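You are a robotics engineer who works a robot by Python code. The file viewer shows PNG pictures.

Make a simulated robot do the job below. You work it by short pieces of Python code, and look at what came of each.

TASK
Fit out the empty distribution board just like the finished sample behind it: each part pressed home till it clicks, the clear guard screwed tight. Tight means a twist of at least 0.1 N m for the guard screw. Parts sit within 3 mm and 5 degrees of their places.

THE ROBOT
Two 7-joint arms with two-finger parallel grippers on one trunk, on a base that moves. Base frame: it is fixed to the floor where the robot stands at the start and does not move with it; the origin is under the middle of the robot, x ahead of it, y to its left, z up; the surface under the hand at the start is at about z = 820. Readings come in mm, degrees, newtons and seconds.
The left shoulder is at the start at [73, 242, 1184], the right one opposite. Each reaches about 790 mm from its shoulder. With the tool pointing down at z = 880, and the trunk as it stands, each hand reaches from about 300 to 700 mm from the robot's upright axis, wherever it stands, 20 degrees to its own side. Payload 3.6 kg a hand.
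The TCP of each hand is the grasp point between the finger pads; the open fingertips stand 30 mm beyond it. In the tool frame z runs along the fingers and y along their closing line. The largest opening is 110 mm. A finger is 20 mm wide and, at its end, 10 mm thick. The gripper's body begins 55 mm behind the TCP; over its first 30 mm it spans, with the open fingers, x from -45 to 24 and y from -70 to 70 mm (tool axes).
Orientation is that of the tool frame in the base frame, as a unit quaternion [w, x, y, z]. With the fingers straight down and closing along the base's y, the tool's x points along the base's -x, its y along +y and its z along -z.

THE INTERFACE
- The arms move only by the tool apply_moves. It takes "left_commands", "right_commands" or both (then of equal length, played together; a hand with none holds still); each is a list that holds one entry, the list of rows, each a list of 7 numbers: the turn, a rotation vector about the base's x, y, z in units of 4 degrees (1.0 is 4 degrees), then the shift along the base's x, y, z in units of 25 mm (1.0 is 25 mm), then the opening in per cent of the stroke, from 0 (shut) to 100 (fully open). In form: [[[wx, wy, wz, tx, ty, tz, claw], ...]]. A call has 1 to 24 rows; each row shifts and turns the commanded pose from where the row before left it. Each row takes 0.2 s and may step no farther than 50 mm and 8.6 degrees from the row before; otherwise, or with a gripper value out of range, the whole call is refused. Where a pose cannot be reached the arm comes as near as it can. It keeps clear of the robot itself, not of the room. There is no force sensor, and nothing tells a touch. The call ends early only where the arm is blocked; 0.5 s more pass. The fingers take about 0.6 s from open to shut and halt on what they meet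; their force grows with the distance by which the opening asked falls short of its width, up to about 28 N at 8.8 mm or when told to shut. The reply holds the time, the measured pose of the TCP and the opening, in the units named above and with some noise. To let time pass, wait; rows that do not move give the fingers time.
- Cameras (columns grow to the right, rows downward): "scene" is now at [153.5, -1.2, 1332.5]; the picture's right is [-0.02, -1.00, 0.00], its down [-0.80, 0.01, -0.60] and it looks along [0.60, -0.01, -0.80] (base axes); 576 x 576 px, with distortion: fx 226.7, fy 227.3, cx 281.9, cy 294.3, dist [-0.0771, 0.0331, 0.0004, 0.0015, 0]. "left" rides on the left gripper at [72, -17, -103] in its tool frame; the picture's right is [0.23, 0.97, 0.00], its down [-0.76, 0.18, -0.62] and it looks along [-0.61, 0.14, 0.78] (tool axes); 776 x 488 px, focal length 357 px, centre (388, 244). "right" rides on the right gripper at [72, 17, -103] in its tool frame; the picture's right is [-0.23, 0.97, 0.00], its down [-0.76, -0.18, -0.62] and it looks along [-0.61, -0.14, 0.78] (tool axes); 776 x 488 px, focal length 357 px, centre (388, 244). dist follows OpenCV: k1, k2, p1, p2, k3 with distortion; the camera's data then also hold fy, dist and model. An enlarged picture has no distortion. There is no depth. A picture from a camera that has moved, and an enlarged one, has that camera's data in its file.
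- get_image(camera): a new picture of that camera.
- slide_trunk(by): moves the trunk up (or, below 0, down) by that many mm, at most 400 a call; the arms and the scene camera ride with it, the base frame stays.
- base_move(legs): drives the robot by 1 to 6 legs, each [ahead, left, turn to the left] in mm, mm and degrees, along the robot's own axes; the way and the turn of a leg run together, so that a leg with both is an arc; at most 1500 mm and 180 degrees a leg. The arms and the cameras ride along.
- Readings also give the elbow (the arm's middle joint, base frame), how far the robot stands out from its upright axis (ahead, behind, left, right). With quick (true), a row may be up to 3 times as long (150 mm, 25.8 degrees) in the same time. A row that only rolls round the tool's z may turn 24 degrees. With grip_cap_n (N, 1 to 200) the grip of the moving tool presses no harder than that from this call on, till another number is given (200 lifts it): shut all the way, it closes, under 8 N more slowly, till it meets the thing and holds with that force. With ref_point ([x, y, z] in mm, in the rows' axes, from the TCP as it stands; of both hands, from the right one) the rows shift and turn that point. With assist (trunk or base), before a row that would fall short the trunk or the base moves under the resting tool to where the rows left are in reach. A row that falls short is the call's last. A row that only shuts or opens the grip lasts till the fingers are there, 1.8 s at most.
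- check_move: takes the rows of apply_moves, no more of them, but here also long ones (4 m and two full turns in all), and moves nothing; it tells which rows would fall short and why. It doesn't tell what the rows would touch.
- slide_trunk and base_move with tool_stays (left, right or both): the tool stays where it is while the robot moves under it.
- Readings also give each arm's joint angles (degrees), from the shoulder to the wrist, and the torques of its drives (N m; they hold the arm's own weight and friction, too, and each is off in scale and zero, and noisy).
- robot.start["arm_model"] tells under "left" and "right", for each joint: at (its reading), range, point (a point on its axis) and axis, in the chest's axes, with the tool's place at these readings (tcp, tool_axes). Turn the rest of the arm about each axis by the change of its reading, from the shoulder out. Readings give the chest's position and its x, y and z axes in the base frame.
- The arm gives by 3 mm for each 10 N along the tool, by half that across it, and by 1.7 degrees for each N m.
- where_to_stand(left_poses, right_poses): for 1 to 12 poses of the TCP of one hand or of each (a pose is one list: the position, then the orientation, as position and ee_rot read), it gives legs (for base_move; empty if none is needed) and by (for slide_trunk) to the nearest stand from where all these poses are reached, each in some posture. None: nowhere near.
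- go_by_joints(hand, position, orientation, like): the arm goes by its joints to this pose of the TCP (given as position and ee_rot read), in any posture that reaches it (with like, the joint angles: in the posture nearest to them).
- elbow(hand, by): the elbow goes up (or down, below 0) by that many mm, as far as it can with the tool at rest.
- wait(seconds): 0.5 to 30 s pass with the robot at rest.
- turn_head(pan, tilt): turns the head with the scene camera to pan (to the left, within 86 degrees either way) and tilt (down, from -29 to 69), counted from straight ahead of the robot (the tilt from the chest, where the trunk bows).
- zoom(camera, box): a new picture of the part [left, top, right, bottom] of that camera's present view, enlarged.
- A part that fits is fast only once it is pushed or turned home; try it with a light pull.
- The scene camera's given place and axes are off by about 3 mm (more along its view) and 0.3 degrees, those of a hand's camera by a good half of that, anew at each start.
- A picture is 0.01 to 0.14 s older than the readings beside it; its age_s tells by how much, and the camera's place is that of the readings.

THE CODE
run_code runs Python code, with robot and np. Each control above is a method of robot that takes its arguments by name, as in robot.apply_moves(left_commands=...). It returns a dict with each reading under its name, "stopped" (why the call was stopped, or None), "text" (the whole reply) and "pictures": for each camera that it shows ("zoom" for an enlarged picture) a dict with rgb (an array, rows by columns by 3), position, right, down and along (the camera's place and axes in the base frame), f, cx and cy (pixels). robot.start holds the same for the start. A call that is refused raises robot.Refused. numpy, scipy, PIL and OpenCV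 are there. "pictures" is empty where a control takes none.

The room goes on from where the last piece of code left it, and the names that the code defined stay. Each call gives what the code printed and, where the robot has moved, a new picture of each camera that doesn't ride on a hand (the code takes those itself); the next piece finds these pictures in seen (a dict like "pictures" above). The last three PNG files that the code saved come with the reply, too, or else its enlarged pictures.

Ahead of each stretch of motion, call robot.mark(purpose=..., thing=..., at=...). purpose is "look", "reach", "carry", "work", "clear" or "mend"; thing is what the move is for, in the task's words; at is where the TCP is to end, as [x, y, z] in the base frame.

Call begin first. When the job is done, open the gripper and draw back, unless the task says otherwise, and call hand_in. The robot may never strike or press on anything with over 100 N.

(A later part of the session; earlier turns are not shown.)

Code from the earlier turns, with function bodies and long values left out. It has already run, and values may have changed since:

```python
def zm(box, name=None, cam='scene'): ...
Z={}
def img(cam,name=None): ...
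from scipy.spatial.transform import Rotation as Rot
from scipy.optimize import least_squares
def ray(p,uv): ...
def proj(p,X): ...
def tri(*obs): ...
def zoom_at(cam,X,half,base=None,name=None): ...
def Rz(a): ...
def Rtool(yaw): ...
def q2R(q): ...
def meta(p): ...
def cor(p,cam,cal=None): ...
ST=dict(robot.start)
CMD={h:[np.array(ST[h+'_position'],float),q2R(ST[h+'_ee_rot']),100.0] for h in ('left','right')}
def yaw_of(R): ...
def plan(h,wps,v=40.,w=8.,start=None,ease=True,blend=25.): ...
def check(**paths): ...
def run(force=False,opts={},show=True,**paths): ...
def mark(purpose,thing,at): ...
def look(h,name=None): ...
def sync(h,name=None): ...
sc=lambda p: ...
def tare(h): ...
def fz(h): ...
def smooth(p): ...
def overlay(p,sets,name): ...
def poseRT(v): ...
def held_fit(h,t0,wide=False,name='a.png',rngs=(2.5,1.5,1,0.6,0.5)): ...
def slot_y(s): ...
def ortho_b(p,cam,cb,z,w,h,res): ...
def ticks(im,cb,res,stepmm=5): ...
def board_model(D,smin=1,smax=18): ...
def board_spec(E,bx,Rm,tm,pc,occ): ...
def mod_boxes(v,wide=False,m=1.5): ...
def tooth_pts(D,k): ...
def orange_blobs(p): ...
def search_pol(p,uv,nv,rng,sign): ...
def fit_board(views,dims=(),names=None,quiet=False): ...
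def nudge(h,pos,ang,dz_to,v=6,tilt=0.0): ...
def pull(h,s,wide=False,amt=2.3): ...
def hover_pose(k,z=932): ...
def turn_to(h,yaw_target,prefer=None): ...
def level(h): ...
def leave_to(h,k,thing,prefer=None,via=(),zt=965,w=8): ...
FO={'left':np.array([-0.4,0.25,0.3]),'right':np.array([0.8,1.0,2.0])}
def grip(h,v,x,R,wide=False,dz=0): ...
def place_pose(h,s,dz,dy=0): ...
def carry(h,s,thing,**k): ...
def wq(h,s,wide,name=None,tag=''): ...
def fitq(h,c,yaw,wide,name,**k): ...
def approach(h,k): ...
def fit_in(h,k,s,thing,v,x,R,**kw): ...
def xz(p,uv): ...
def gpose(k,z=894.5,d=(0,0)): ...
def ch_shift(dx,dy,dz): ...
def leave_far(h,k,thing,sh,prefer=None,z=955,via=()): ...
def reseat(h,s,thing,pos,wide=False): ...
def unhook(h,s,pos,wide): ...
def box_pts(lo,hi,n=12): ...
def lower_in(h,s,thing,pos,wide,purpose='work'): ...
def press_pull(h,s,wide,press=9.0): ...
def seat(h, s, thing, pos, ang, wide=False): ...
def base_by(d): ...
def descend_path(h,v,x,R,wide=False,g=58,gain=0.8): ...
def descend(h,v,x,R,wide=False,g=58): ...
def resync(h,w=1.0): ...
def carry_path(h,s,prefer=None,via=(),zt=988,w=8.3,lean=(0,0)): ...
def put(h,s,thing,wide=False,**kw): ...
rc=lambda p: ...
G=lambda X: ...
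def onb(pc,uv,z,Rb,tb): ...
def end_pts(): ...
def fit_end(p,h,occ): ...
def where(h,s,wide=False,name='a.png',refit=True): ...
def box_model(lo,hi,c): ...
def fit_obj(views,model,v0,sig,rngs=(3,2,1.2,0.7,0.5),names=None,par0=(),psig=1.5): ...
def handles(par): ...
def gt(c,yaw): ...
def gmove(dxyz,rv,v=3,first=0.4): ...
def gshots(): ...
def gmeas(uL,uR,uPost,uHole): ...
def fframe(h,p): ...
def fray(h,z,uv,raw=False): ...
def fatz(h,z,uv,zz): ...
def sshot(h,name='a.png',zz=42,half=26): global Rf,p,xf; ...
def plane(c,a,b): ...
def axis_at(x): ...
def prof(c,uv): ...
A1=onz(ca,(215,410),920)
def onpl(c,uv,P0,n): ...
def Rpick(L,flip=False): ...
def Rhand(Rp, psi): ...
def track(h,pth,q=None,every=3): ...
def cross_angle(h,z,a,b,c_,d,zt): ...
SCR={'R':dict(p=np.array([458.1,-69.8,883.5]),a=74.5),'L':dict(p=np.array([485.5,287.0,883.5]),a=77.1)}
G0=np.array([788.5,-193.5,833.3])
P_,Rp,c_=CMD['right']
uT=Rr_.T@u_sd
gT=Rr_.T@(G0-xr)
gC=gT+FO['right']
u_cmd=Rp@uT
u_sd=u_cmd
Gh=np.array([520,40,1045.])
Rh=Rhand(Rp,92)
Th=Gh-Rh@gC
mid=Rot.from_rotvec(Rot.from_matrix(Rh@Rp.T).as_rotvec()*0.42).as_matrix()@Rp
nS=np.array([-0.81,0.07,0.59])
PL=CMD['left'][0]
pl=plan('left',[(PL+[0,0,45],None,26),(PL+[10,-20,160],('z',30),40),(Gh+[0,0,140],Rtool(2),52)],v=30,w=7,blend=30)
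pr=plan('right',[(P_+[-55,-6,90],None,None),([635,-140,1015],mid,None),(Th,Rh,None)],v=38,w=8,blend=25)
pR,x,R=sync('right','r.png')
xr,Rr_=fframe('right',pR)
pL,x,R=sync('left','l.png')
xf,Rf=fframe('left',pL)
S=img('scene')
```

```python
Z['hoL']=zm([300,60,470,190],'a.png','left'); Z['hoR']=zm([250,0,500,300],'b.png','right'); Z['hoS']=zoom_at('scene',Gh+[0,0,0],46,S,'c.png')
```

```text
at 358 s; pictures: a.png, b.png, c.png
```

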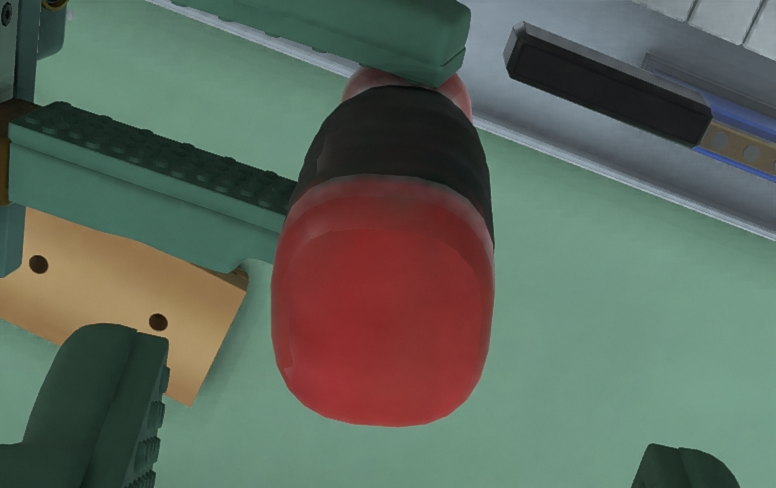

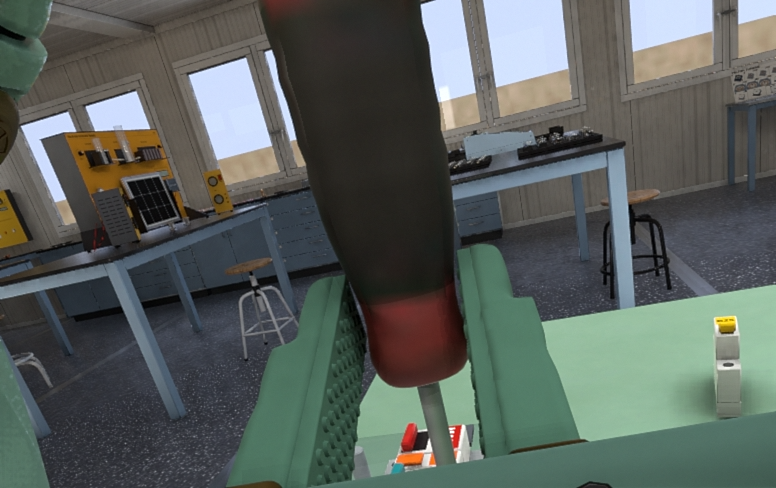

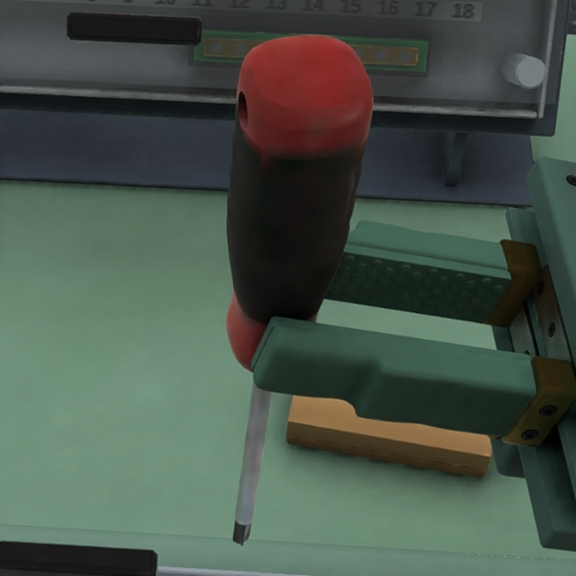

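```python
cR=cor(meta(Z['hoR']),'right'); cL=cor(meta(Z['hoL']),'left'); cS=sc(Z['hoS'])
obs=[(cR,[(340,0),(374.5,150),(417.5,350),(429,388),(445,462)]),(cS,[(241,543),(243,520),(261,395),(292,200),(305,100)]),(cL,[(383,330),(383,280),(407,100)])]
def fit_axis(obs,p0,zref):
    def res(v):
        a=np.array([v[0],v[1],zref]); u_=np.array([v[2]/100,v[3]/100,1]); u_/=np.linalg.norm(u_); out=[]
        for c,uvs in obs:
            for uv in uvs:
                o,d=ray(c,uv); n=np.cross(u_,d); n/=np.linalg.norm(n); out.append(n@(o-a))
        return np.array(out)
    s=least_squares(res,[p0[0],p0[1],0,0]); v=s.x; u_=np.array([v[2]/100,v[3]/100,1]); u_/=np.linalg.norm(u_)
    return np.array([v[0],v[1],zref]),u_,s.fun
a_,u_,f=fit_axis(obs,Gh,1045); print(a_,np.degrees(u_[:2]),f)
def along(c,uv,a,u):
    o,d=ray(c,uv); return np.linalg.lstsq(np.c_[u,-d],o-a,rcond=None)[0][0]
print('tip',along(cS,(241,544),a_,u_),'top S',along(cS,(306,80),a_,u_),'top L',along(cL,(383,335),a_,u_), 'collar',along(cR,(422,386),a_,u_))
print('predicted',xr+Rr_@gT,np.degrees((Rr_@uT)[:2]))
for s_ in (0,50,84): print(Rf.T@(a_+s_*u_-xf))
# left fingertips as the scene camera sees them
c=sc(Z['ho1'])
for uv,ft in (((213,84),[10,31,30]),((397,79),[10,-31,30])):
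    print(uv,proj(c,xf+Rf@np.array(ft)))
```

```text
[ 520.2    40.25 1045.  ] [ 0.64 -2.56] [-0.04 -0.11  0.52 -0.2   0.03 -0.11  0.35  0.44 -0.19  0.23  0.45 -0.46 -0.67]
tip -122.61879559302396 top S 73.66982539090245 top L 76.63293328533277 collar -21.58193649635044
predicted [ 519.9    39.66 1043.75] [ 0.05 -0.59]
[  0.09   1.19 141.18]
[-0.21 -1.04 91.23]
[-0.41 -2.56 57.27]
(213, 84) [218.17  84.89]
(397, 79) [399.65  80.43]
at 358 s; pictures: none, as the robot has not moved
```

```python
def Raxis(u,yaw):
    R0=Rtool(yaw); ax=np.cross([0,0,1.],u); return Rot.from_rotvec(ax/np.linalg.norm(ax)*np.arcsin(np.linalg.norm(ax))).as_matrix()@R0 if np.linalg.norm(ax)>1e-9 else R0
RL=Raxis(u_,15); bias=np.array([1.2,-1.0,1.2])
TL=a_+52*u_-RL@FO['left']-bias
pl=plan('left',[(TL+70*u_,RL,52),(TL,None,None)],v=22,w=8,blend=8)
for q in pl: print(q[0])
mark('reach','screwdriver',TL)
run(left=pl)
pR,x,R=sync('right','r.png'); xr,Rr_=fframe('right',pR)
pL,x,R=sync('left','l.png'); xf,Rf=fframe('left',pL)
for s_ in (0,50,84): print(Rf.T@(a_+s_*u_-xf))
S=img('scene'); Z['ho2']=zoom_at('scene',Gh+[0,0,10],55,S,'c.png')
```

```text
[ 520.01   38.68 1179.51]
[ 520.03   36.1  1168.39]
[ 519.86   36.17 1149.57]
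[ 519.62   37.13 1128.15]
[ 519.38   38.09 1106.74]
[ 519.26   38.56 1096.03]
left t 359.5 [ 520.3   37.3 1096.7] err [ 1.04 -1.26  0.67] yaw 14.83 roterr [-0.01  0.16 -0.16] gap 51.6 
   q [ 129.    3. -106.   91.  150.  -96.  123.] tau [14.17  3.01  5.3  -3.23 -0.05  0.07  0.02]
right true [ 519.54   17.48 1037.55] yaw -88.62 tilt [-1.32 75.45] minus cmd [-0.23 -0.41 -1.44] [ 0.56  0.08 -0.62]
left true [ 519.24   37.85 1096.17] yaw 14.99 tilt [-0.78  2.46] minus cmd [-0.02 -0.71  0.14] [-0.1   0.14 -0.  ]
[-1.26 -0.49 50.91]
[-1.11 -0.54  0.91]
[ -1.01  -0.58 -33.09]
at 360 s; pictures: scene, r.png, l.png, c.png
```

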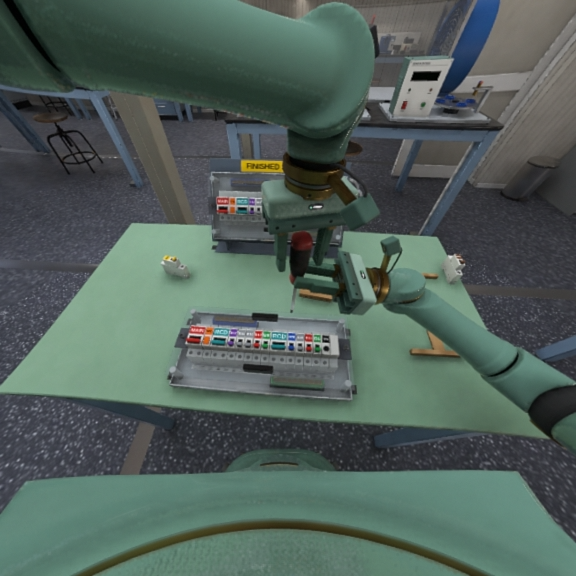

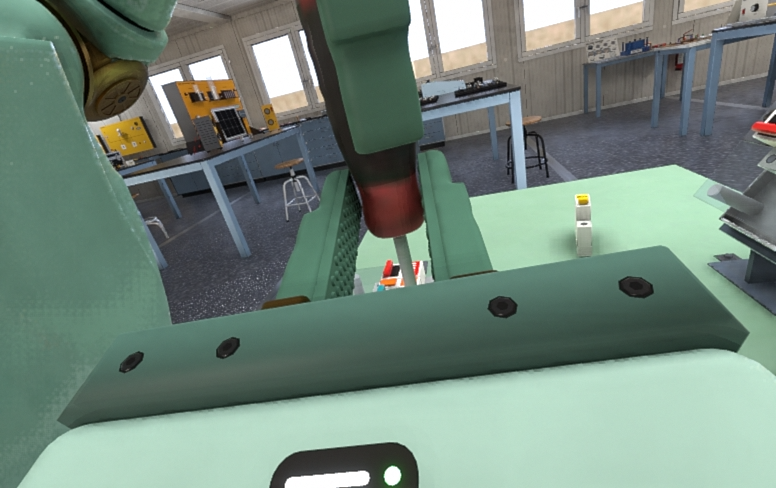

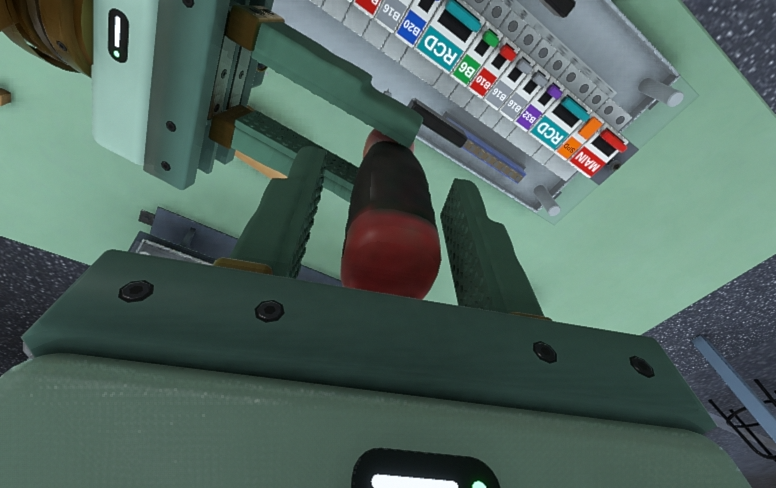

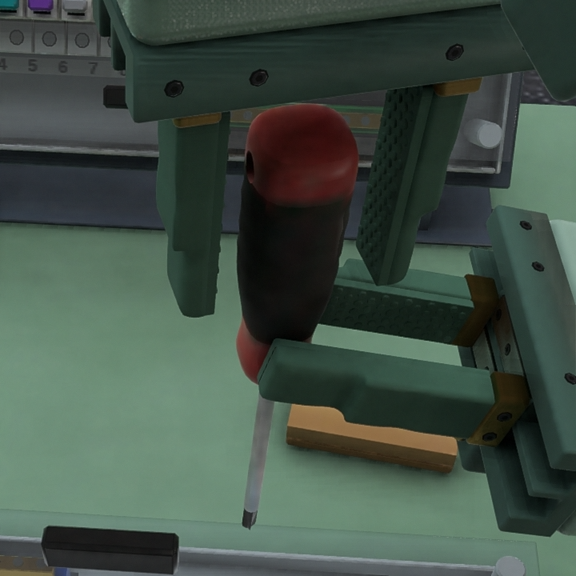

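```python
Z['hoR2']=zm([280,0,480,190],'b.png','right'); cR2=cor(meta(Z['hoR2']),'right')
pts=[(x,y,z) for x in (-10,10) for (y,z) in ((-26.8,30),(-35.8,28),(-39.8,10),(-39.8,-10))]
overlay(Z['hoR2'],[([proj(cR2,xf+Rf@np.array(q)) for q in pts],'yellow'),([proj(cR2,a_+s_*u_) for s_ in range(-20,80,5)],'cyan')],'b.png')
print([np.round(proj(cR2,xf+Rf@np.array(q))) for q in pts])
```

```text
[array([481., 365.]), array([498., 359.]), array([478., 186.]), array([439., -52.]), array([324., 406.]), array([327., 404.]), array([285., 234.]), array([225.,  -3.])]
at 360 s; pictures: b.png
```

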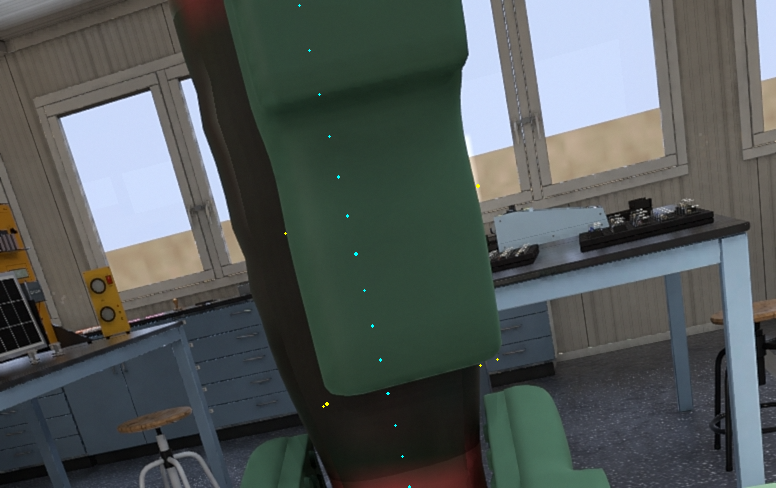

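```python
P_,R_,c_=CMD['left']; d=Rf@np.array([-1.0,-0.5,0])
tare('left'); tare('right')
run(left=[(P_+d,R_,40/1.1),(P_+d,R_,40/1.1),(P_+d,R_,0.)],opts={'grip_cap_n':200})
pR,x,R=sync('right','r.png'); xr,Rr_=fframe('right',pR)
pL,x,R=sync('left','l.png'); xf,Rf=fframe('left',pL)
print(fz('left'),fz('right'),ST['right_finger_gap'])
S=img('scene'); Z['ho3']=zoom_at('scene',Gh+[0,0,10],55,S,'c.png')
```

```text
left t 360.5 [ 520.9   37.4 1096.5] err [ 0.54 -0.94  0.49] yaw 15.06 roterr [0.1  0.17 0.06] gap 29.4 
   q [ 129.    3. -106.   91.  150.  -96.  123.] tau [14.28  2.54  5.59 -3.38  0.17  0.31  0.03]
right true [ 519.49   17.1  1037.58] yaw -88.60 tilt [-1.34 75.38] minus cmd [-0.28 -0.78 -1.41] [ 0.62  0.09 -0.6 ]
left true [ 520.17   37.97 1096.55] yaw 15.03 tilt [-0.86  2.56] minus cmd [-0.18 -0.37  0.54] [-0.    0.22  0.03]
[-0.67 -1.27  0.31] [ 0.21  0.77 -0.8 ] 26.8
at 361 s; pictures: scene, r.png, l.png, c.png
```

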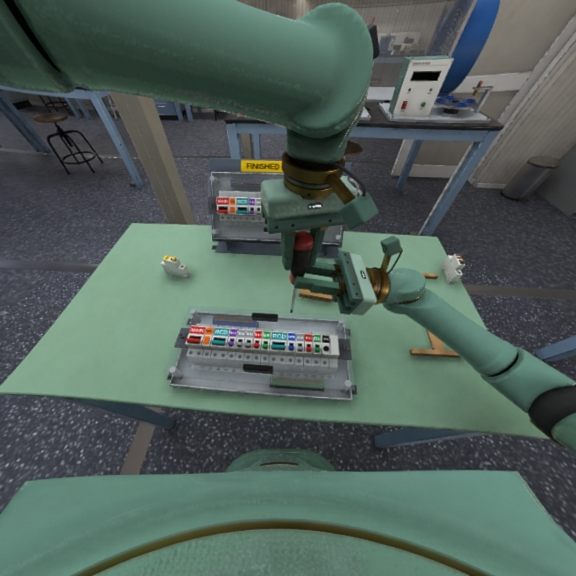

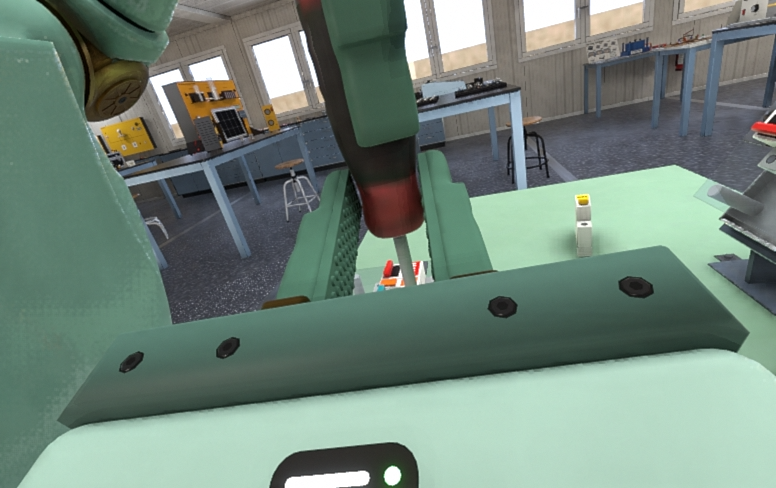

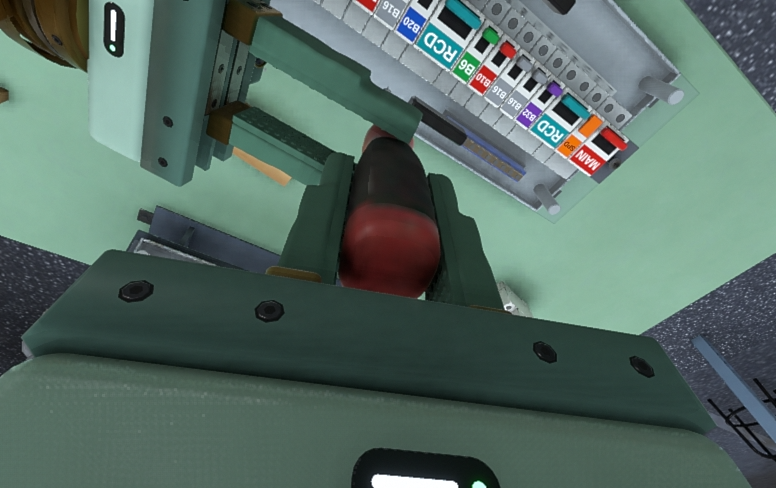

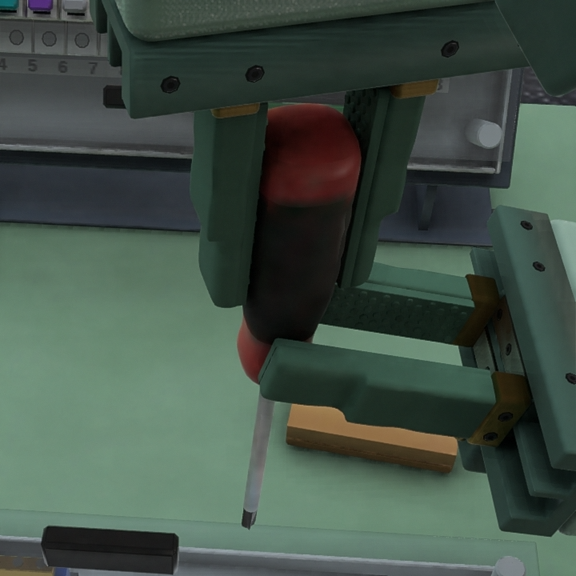

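```python
HAND={'right':[CMD['right'][0].copy(),CMD['right'][1].copy()],'left':[CMD['left'][0].copy(),CMD['left'][1].copy()]}
HANDREAD={h:(np.array(ST[h+'_position']),q2R(ST[h+'_ee_rot'])) for h in ('left','right')}
Z['hoR3']=pR; Z['hoL3']=pL
P_,R_,c_=CMD['right']
Rw=Rot.from_euler('x',-24,degrees=True).as_matrix()@R_; Pw=np.array([472,-185,935.])
st=(P_,R_,52/1.1)
pr=plan('right',[(P_-50*R_[:,2],None,56),(Pw,Rw,70)],v=35,w=7,start=st)
print(check(right=pr)); track('right',pr)
mark('clear','screwdriver',Pw)
run(right=[st],show=False)
run(right=pr)
pR,x,R=sync('right','r.png'); xr,Rr_=fframe('right',pR)
pL,x,R=sync('left','l.png'); xf,Rf=fframe('left',pL)
S=img('scene'); Z['ho4']=zoom_at('scene',Gh+[0,0,10],55,S,'c.png'); print(ST['left_finger_gap'],ST['right_elbow'])
```

```text
every row is in reach
0 [ 520.    2. 1035.] [  35.   43.  -43.  108.  -43.   56. -109.] 0.0
3 [503. -87. 993.] [  29.   57.  -40.  106.  -44.   68. -117.] 0.0
6 [ 476. -171.  943.] [  23.   70.  -40.  103.  -47.   76. -126.] 0.0
7 [ 472. -185.  935.] [  22.   72.  -40.  102.  -48.   77. -128.] 0.0
right t 363.6 [ 470.5 -185.7  934.7] err [-1.5 -0.7 -0.3] yaw -88.52 roterr [ 0.37  0.07 -0.35] gap 69.9 
   q [  22.   72.  -39.  102.  -48.   77. -128.] tau [ 8.1  11.86  7.08  3.14  0.79  0.52 -0.16]
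right true [ 471.43 -185.14  933.19] yaw -88.48 tilt [-1.63 80.24] minus cmd [-0.57 -0.14 -1.81] [ 0.43 -0.01 -0.32]
left true [ 519.93   37.52 1096.66] yaw 15.02 tilt [-0.89  2.48] minus cmd [-0.43 -0.82  0.65] [-0.09  0.25  0.04]
29.4 [221.4, -459.2, 1077.2]
at 364 s; pictures: scene, r.png, l.png, c.png
```

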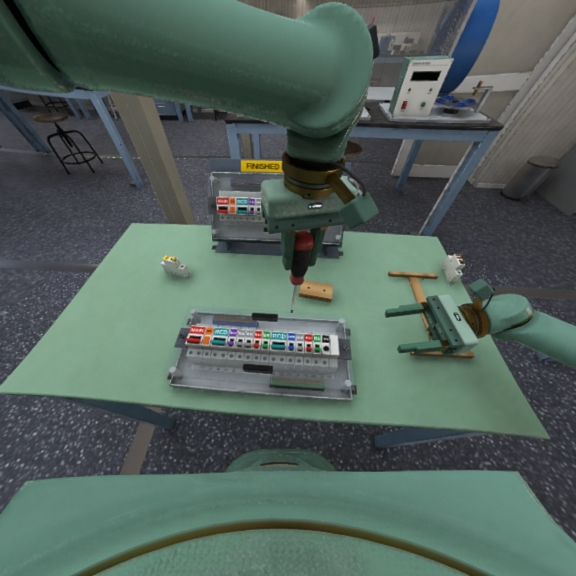

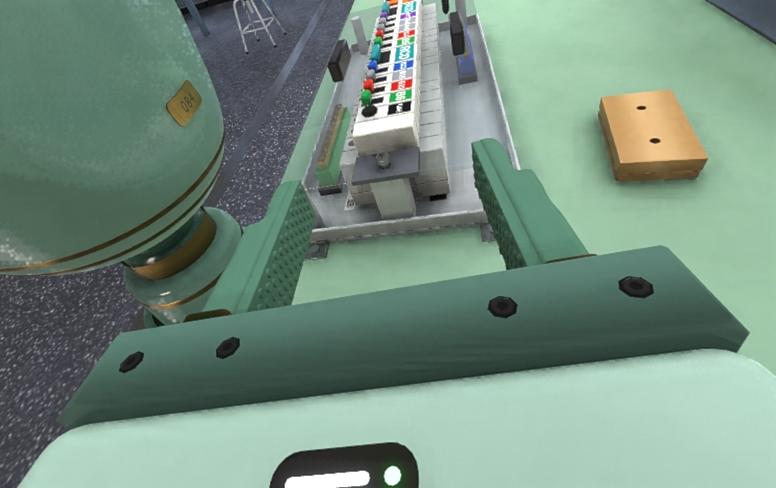

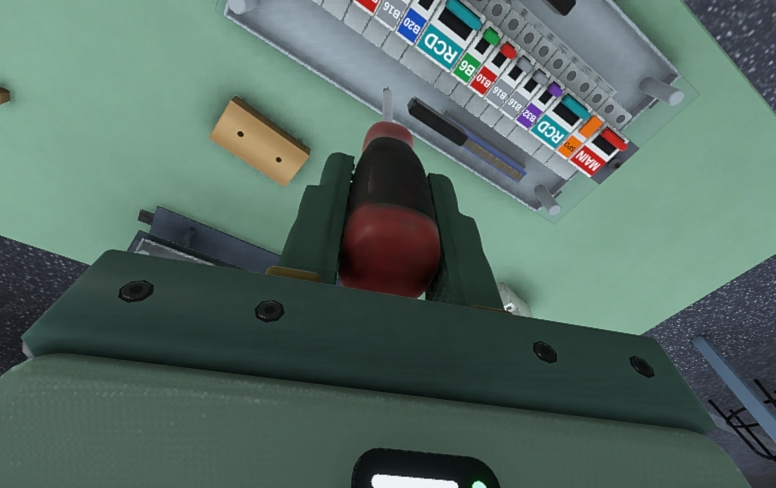

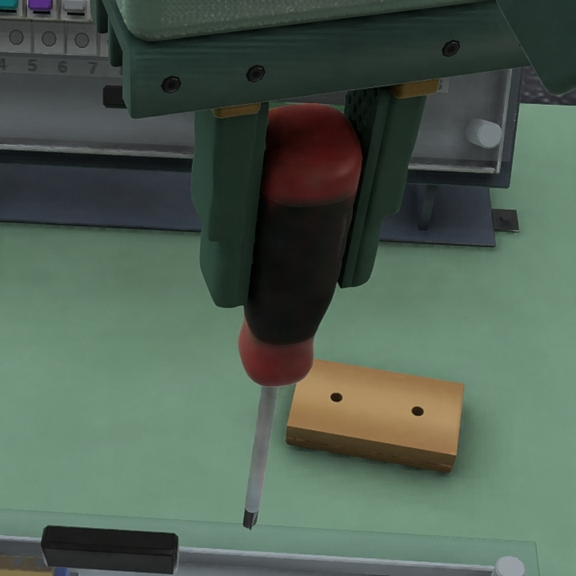

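```python
tipw=xf+Rf@[0,0,174]
Z['tL']=zoom_at('left',tipw,16,pL,'a.png'); Z['tS']=zoom_at('scene',tipw+[0,0,6],10,S,'b.png'); Z['tR']=zm([410,0,480,44],'c.png','right')
```

```text
at 364 s; pictures: a.png, b.png, c.png
```

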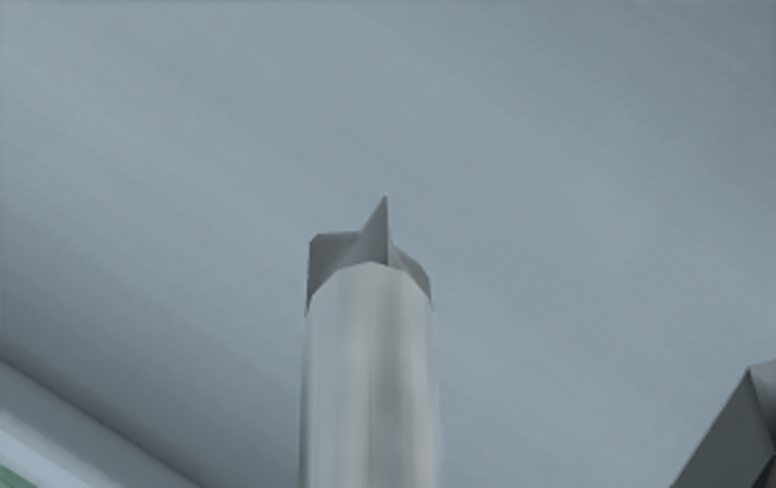

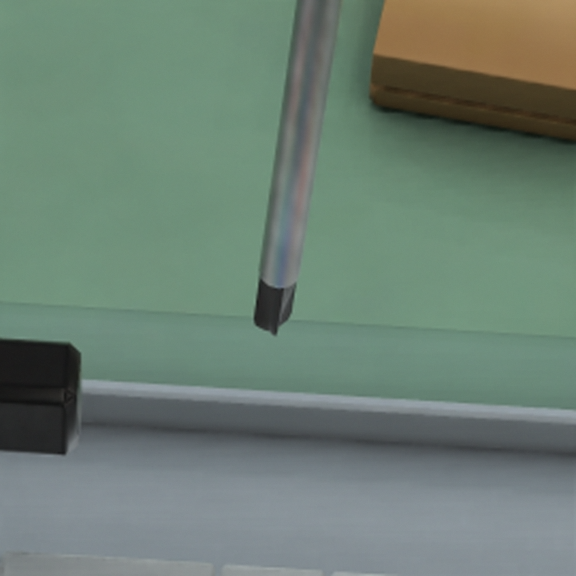

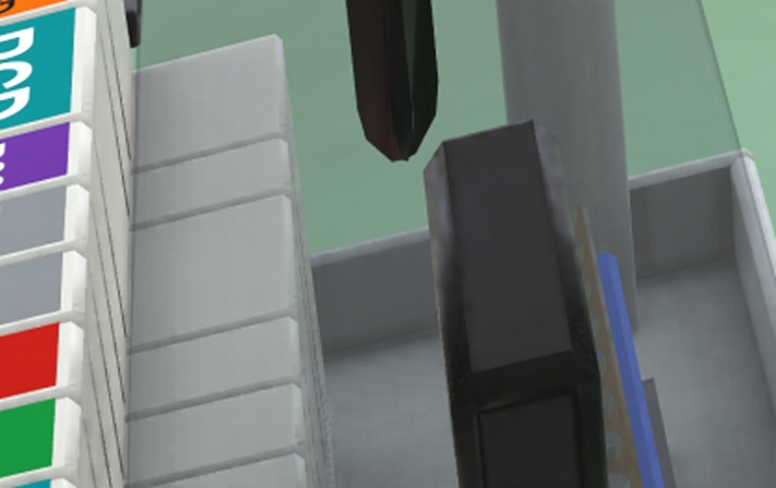

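```python
cR=cor(meta(Z['tR']),'right'); cL=cor(meta(Z['tL']),'left'); cS=sc(Z['tS'])
X,e=tri((cR,(402,160)),(cS,(271,329))); print(X,e,Rf.T@(X-xf))
print('left cam',fatz('left',Z['tL'],(370,325),159),fatz('left',Z['tL'],(370,255),171))
a2,u2,f=fit_axis([(cR,[(402,160),(392,10)]),(cS,[(272,322),(278,275),(317,5)]),(sc(Z['ho4']),[(270,390),(276,355),(296,220)]),(cL,[(370,325),(369,480)])],X,922); print(a2,np.degrees(u2[:2]),f)
Z['sR0']=zoom_at('right',SCR['R']['p']-[0,0,4],16,pR,'a.png'); Z['sS0']=zoom_at('scene',SCR['R']['p']-[0,0,4],9,S,'b.png')
RD=Rtool(-14.5); TD=np.r_[SCR['R']['p'][:2],883.5+174+8]
pl=plan('left',[([470,-50,1092],None,None),(TD,RD,None)],v=30,w=6,blend=15)
pl2=plan('left',[(TD-[0,0,12],None,None),(None,('z',-280),None)],start=pl[-1],w=20,blend=0)
print(check(left=pl+pl2)); track('left',pl+pl2)
```

```text
[519.14  45.1  922.44] [0.16 0.16] [ -1.47  -0.71 174.08]
left cam [ -0.16   0.21 159.  ] [ -0.3    0.25 171.  ]
[519.43  45.42 922.  ] [-2.13 -2.39] [ 0.11 -0.62 -0.37 -0.16  0.28 -0.11 -0.28  0.08  0.74 -0.03]
every row is in reach
0 [ 513.   26. 1095.] [ 129.    1. -106.   90.  151.  -95.  124.] 0.0
3 [ 473.  -45. 1092.] [ 131.  -11. -104.   84.  153.  -94.  129.] 0.0
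6 [ 464.  -61. 1078.] [ 126.  -12. -101.   84.  148.  -94.  118.] 0.0
9 [ 458.  -70. 1066.] [122. -13. -98.  84. 143. -95. 108.] 0.0
12 [ 458.  -70. 1054.] [ 113.  -12.  -92.   85.  137. -105.   73.] 0.0
15 [ 458.  -70. 1054.] [ 102.  -13.  -82.   85.  134. -120.   26.] 0.0
18 [ 458.  -70. 1054.] [  92.  -15.  -73.   85.  135. -139.  -20.] 0.0
21 [ 458.  -70. 1054.] [  84.  -18.  -65.   85.  142. -160.  -62.] 0.0
24 [ 458.  -70. 1054.] [  83.  -18.  -65.   85.  143. -161. -118.] 0.0
25 [ 458.  -70. 1054.] [  83.  -18.  -65.   85.  143. -161. -128.] 0.0
at 364 s; pictures: scene, a.png, b.png
```

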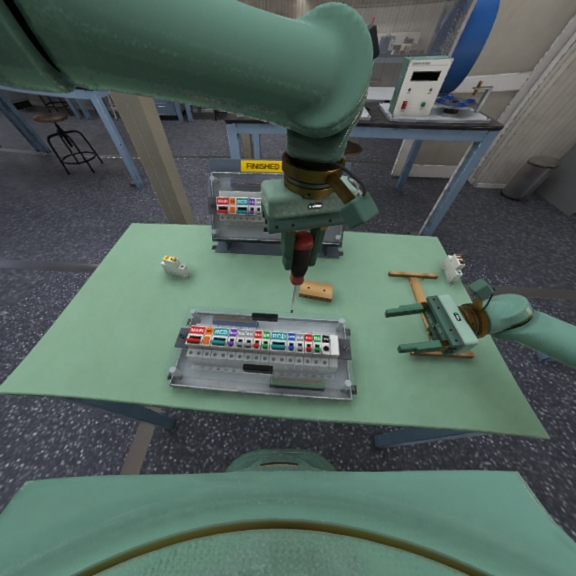

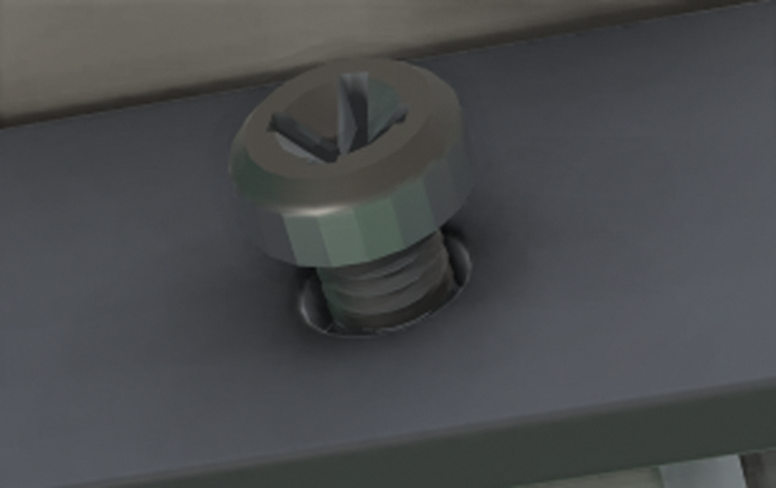

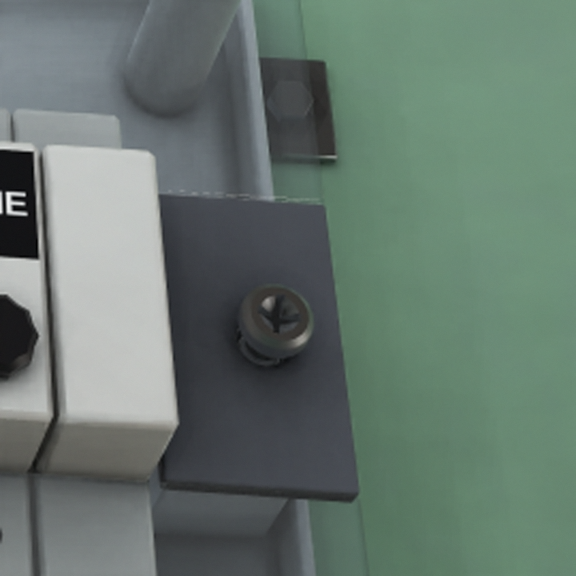

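```python
TD=np.r_[SCR['R']['p'][:2]+[-1.2,1.0],883.5+174+5]
pl=plan('left',[([468,-55,1094],Raxis(np.array([0,0,1.]),-8),None),(TD,RD,None)],v=30,w=6,blend=12)
for q in pl: print(q[0]+q[1]@[0,0,174])
mark('carry','screwdriver',TD)
run(left=pl)
def dshots(k,zt=886,halfR=22,cams=('right','scene','left'),sfx=''):
    global pR,pL,S,xf,Rf
    X=np.r_[SCR[k]['p'][:2],zt]; out={}
    pL=look('left'); xf,Rf=fframe('left',pL)
    if 'right' in cams: pR=look('right'); out['right']=zoom_at('right',X,halfR,pR,'a%s.png'%sfx)
    if 'scene' in cams: S=img('scene'); out['scene']=zoom_at('scene',X,10,S,'b%s.png'%sfx)
    if 'left' in cams: out['left']=zoom_at('left',X,18,pL,'c%s.png'%sfx)
    print('tip by hand pose',xf+Rf@[0,0,174],'yaw %.1f'%yaw_of(Rf),'tilt',np.degrees(Rf[:2,2]),'q',ST['left_joint angles'],'tau',ST['left_joint torques'],'fz',fz('left'))
    return out
D1=dshots('R'); tare('left')
```

```text
[513.02  35.04 921.94]
[502.12  12.83 921.43]
[491.07  -9.42 920.94]
[479.86 -31.72 920.47]
[468.9  -52.89 917.84]
[460.71 -64.07 899.32]
[456.9 -68.8 888.5]
left t 365.5 [ 457.   -70.  1063.6] err [ 0.1 -1.2  1.1] yaw -14.36 roterr [0.14 0.21 0.14] gap 29.4 
   q [122. -13. -99.  84. 143. -95. 108.] tau [13.03  4.84  5.89 -2.24  0.08  0.05  0.06]
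tip by hand pose [456.31 -68.56 888.26] yaw -14.4 tilt [-0.22  0.15] q [121.8, -13.2, -98.7, 84.5, 143.0, -94.8, 107.5] tau [13.03, 4.84, 5.89, -2.24, 0.08, 0.05, 0.06] fz [-0.77  2.    0.68]
at 365 s; pictures: scene, a.png, b.png, c.png
```

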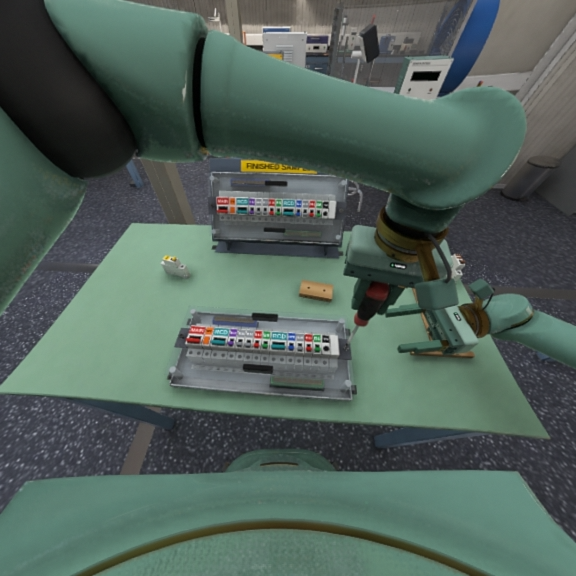

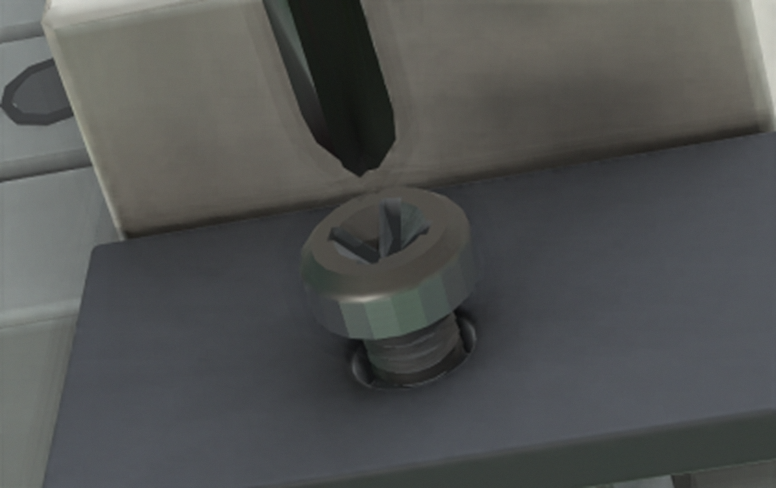

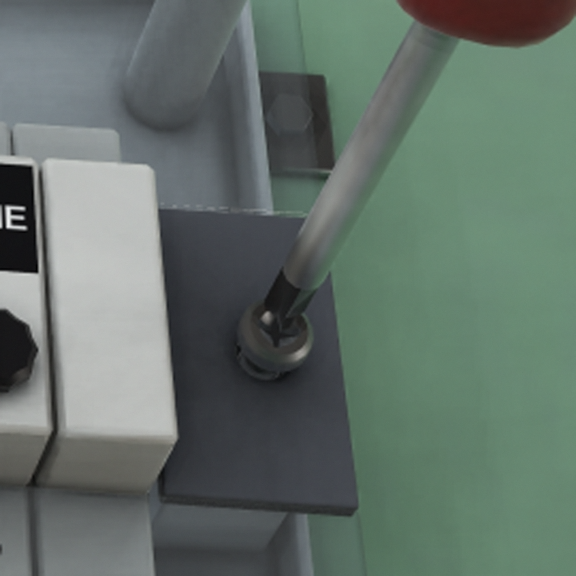

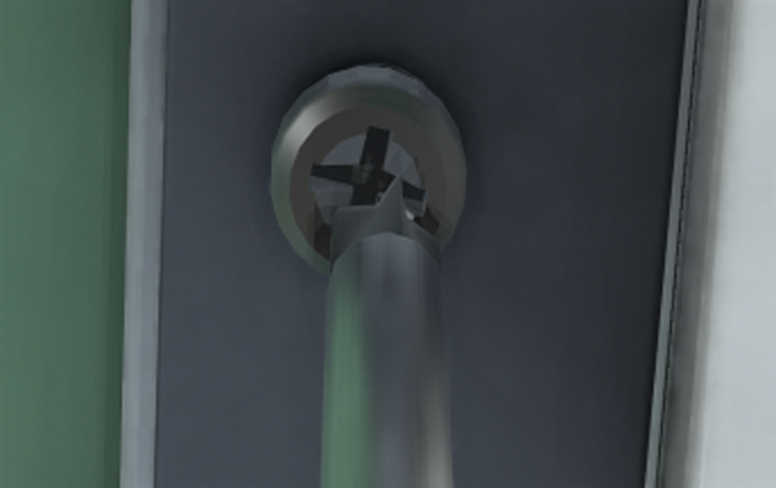

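```python
def reloff(k,views,zt=883.5):
    H=np.r_[SCR[k]['p'][:2],zt]; A=np.zeros((3,3)); b=np.zeros(3); Ms=[]
    for z,cam,uh,ut in views:
        c=cor(meta(z),cam); o,dh=ray(c,uh); _,dt=ray(c,ut); r=np.linalg.norm(H-o)
        M=np.eye(3)-np.outer(dt,dt); v=r*(dt-dh); A+=M; b+=M@v; Ms.append((M,v))
    X=np.linalg.solve(A,b); return X,[round(float(np.linalg.norm(M@(X-v))),2) for M,v in Ms]
print(reloff('R',[(D1['right'],'right',(381,232),(361,177)),(D1['left'],'left',(368,188),(385,214))]))
print(reloff('R',[(D1['right'],'right',(381,232),(361,177)),(D1['scene'],'scene',(279,331),(273,322))]))
print(cross_angle('left',D1['left'],(378,127),(358,248),(312,170),(426,197),883.5))
print(tri((cor(meta(D1['right']),'right'),(381,232)),(sc(D1['scene']),(279,331))))
```

```text
(array([0.04, 0.8 , 3.74]), [0.37, 0.37])
(array([-0.22,  1.58,  3.2 ]), [0.25, 0.25])
(array([456.55, -69.31, 883.5 ]), np.float64(78.73082561571886), np.float64(76.16222633391669), np.float64(6.411458625041306), np.float64(6.443590868638223))
(array([457.35, -69.26, 884.96]), array([0.53, 0.53]))
at 365 s; pictures: none, as the robot has not moved
```

```python
P_,R_,c_=CMD['left']
mark('work','guard screw',P_+[0,-1.1,-10])
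run(left=[(P_+[0,-1.1,-2],R_,c_),(P_+[0,-1.1,-5],R_,c_),(P_+[0,-1.1,-7.5],R_,c_)])
D2=dshots('R')
```

```text
left t 366.3 [ 459.2  -71.9 1056.2] err [ 2.3 -2.   1.2] yaw -14.36 roterr [0.27 0.31 0.14] gap 29.4 
   q [121. -14. -99.  84. 142. -94. 107.] tau [13.16  3.32  5.55 -2.63 -0.08 -0.03  0.04]
tip by hand pose [456.85 -71.12 881.32] yaw -14.3 tilt [-0.26  0.3 ] q [121.0, -13.7, -99.2, 84.0, 142.4, -94.4, 107.3] tau [13.16, 3.32, 5.55, -2.63, -0.08, -0.03, 0.04] fz [ 0.52 -1.29 -1.68]
at 366 s; pictures: scene, a.png, b.png, c.png
```

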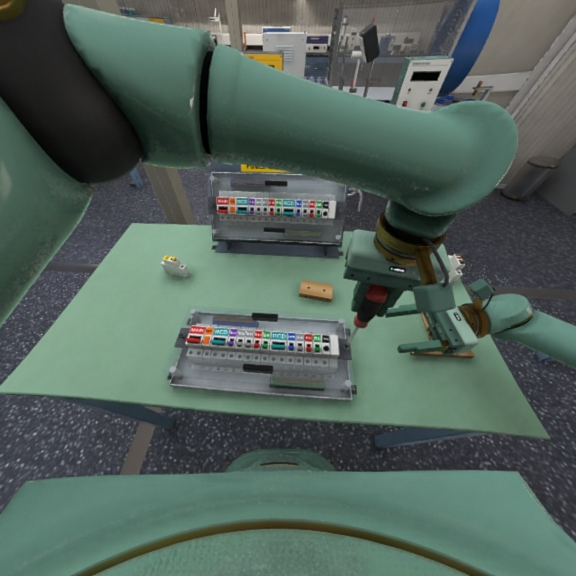

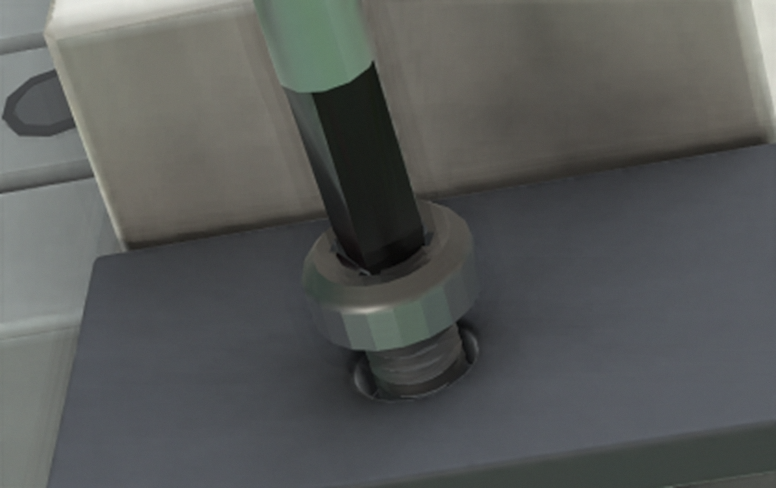

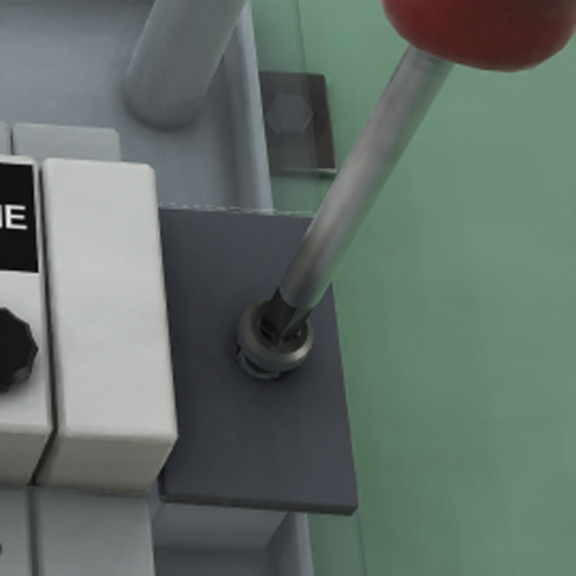

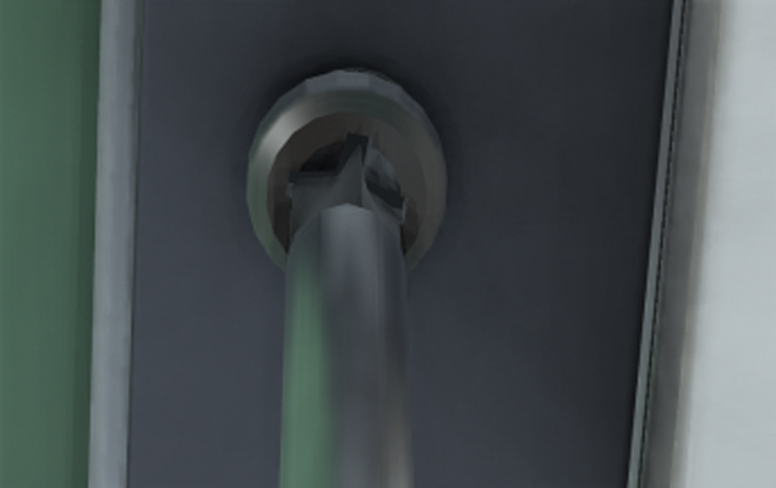

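```python
def roll(h,deg,dz=0.,w=20.,start=None):
    P_,R_,c_=start or CMD[h]; n=max(int(np.ceil(abs(deg)/w)),1)
    return [(P_+[0,0,dz*i/n],Rz(deg*i/n)@R_,c_) for i in range(1,n+1)]
P_,R_,c_=CMD['left']
st=(P_+[0,0,-2.8],R_,c_)
run(left=[st,st]+roll('left',-120,-0.3,start=st))
YAW=-134.5
D3=dshots('R')
```

```text
left t 368.3 [ 458.4  -70.2 1055.6] err [ 1.5 -0.3  3.7] yaw -134.36 roterr [0.12 0.3  0.15] gap 29.4 
   q [  99.  -14.  -79.   84.  134. -127.    8.] tau [12.36  0.31  3.86 -0.03 -0.16 -0.44 -0.01]
tip by hand pose [456.45 -70.91 880.67] yaw -134.4 tilt [-0.35  0.11] q [98.9, -13.9, -78.6, 84.2, 134.3, -126.6, 8.5] tau [12.36, 0.31, 3.86, -0.03, -0.16, -0.44, -0.01] fz [-0.8  -3.6  -5.28]
at 368 s; pictures: scene, a.png, b.png, c.png
```

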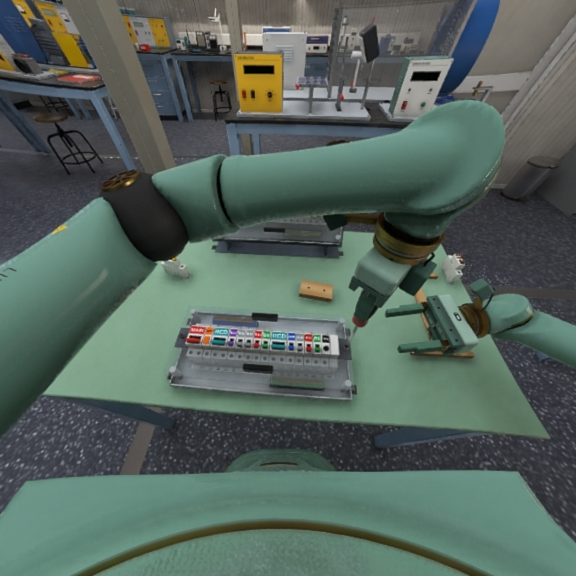

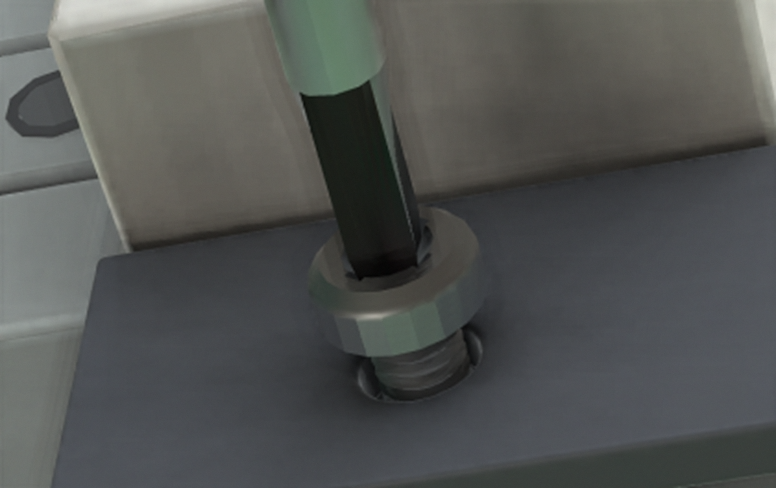

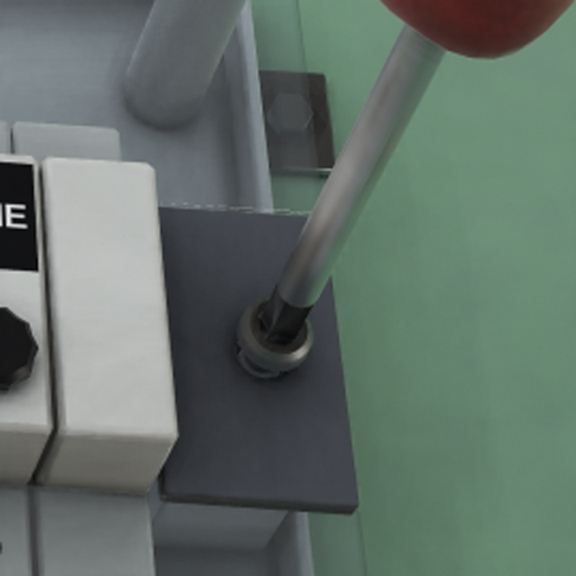

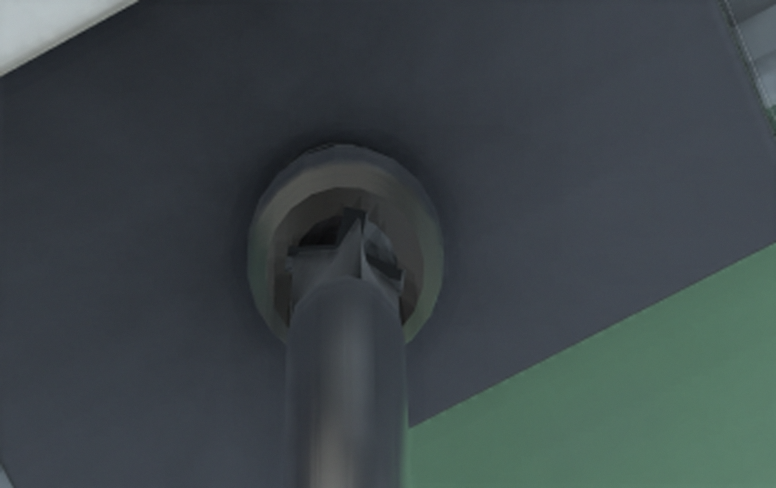

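```python
for end in (-284.5,-304.5,-319.5,-334.5):
    a=roll('left',end-YAW,w=60); b=roll('left',360,6,w=60,start=a[-1]); c=roll('left',-360,-6,w=60,start=b[-1])
    print(end,check(left=a+b+c)[:260])
print({k:v for k,v in ST.items() if 'allow' in k})
```

```text
-284.5 every row is in reach
-304.5 every row is in reach
-319.5 every row is in reach
-334.5 every row is in reach
{"right joints allow a turn about the tool's z of": [310.0, -50.0], "left joints allow a turn about the tool's z of": [200.0, -210.0]}
at 368 s; pictures: scene
```

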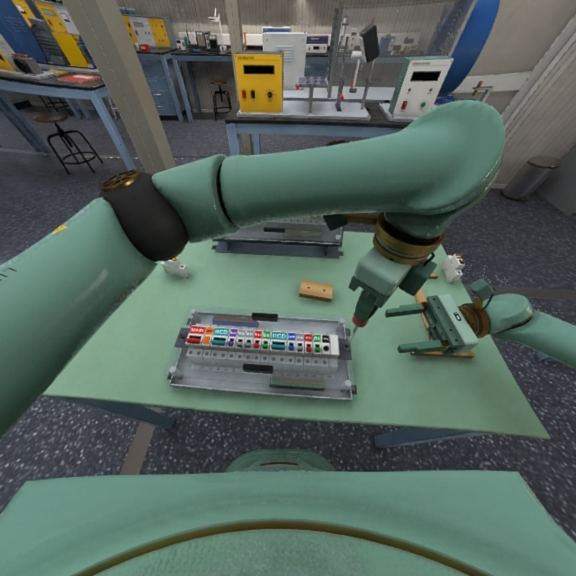

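```python
def rewind(deg=362,up=8.8):
    P_,R_,c_=CMD['left']; a=[(P_+[0,0,up*0.5],Rz(1)@R_,c_),(P_+[0,0,up],Rz(2)@R_,c_),(P_+[0,0,up],Rz(2)@R_,c_)]
    return a+roll('left',deg-2,0,w=23.5,start=a[-1])
run(left=roll('left',-175.5,-0.5),show=True); YAW=-310
D4=dshots('R',cams=('right',),sfx='4')
run(left=rewind()); YAW=52
D5=dshots('R',cams=('right','left'))
```

```text
left t 370.6 [ 456.1  -70.8 1055.5] err [-0.8 -0.9  4.1] yaw 50.31 roterr [-0.4   0.32  0.31] gap 29.4 
   q [  90.  -16.  -71.   85.  135. -142. -157.] tau [11.88 -1.04  3.91  0.9  -0.24 -0.41  0.06]
tip by hand pose [454.82 -69.97 881.13] yaw 50.2 tilt [-0.34 -0.37] q [89.9, -15.7, -70.8, 84.9, 135.2, -142.2, -156.9] tau [11.88, -1.04, 3.91, 0.9, -0.24, -0.41, 0.06] fz [ -0.2  -10.33  -4.78]
left t 374.9 [ 458.5  -71.3 1061.4] err [ 1.6 -1.4  1.2] yaw 52.21 roterr [-0.15  0.05  0.21] gap 29.4 
   q [ 133.  -16. -110.   84.  152.  -81.  162.] tau [12.77  5.59  4.87 -3.98  0.    0.05  0.05]
tip by hand pose [457.28 -69.89 886.99] yaw 52.3 tilt [-0.05  0.05] q [133.1, -16.3, -109.7, 84.1, 152.1, -80.7, 161.7] tau [12.77, 5.59, 4.87, -3.98, 0.0, 0.05, 0.05] fz [ 2.21 -0.75 -0.4 ]
at 375 s; pictures: scene, a4.png, a.png, c.png
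```

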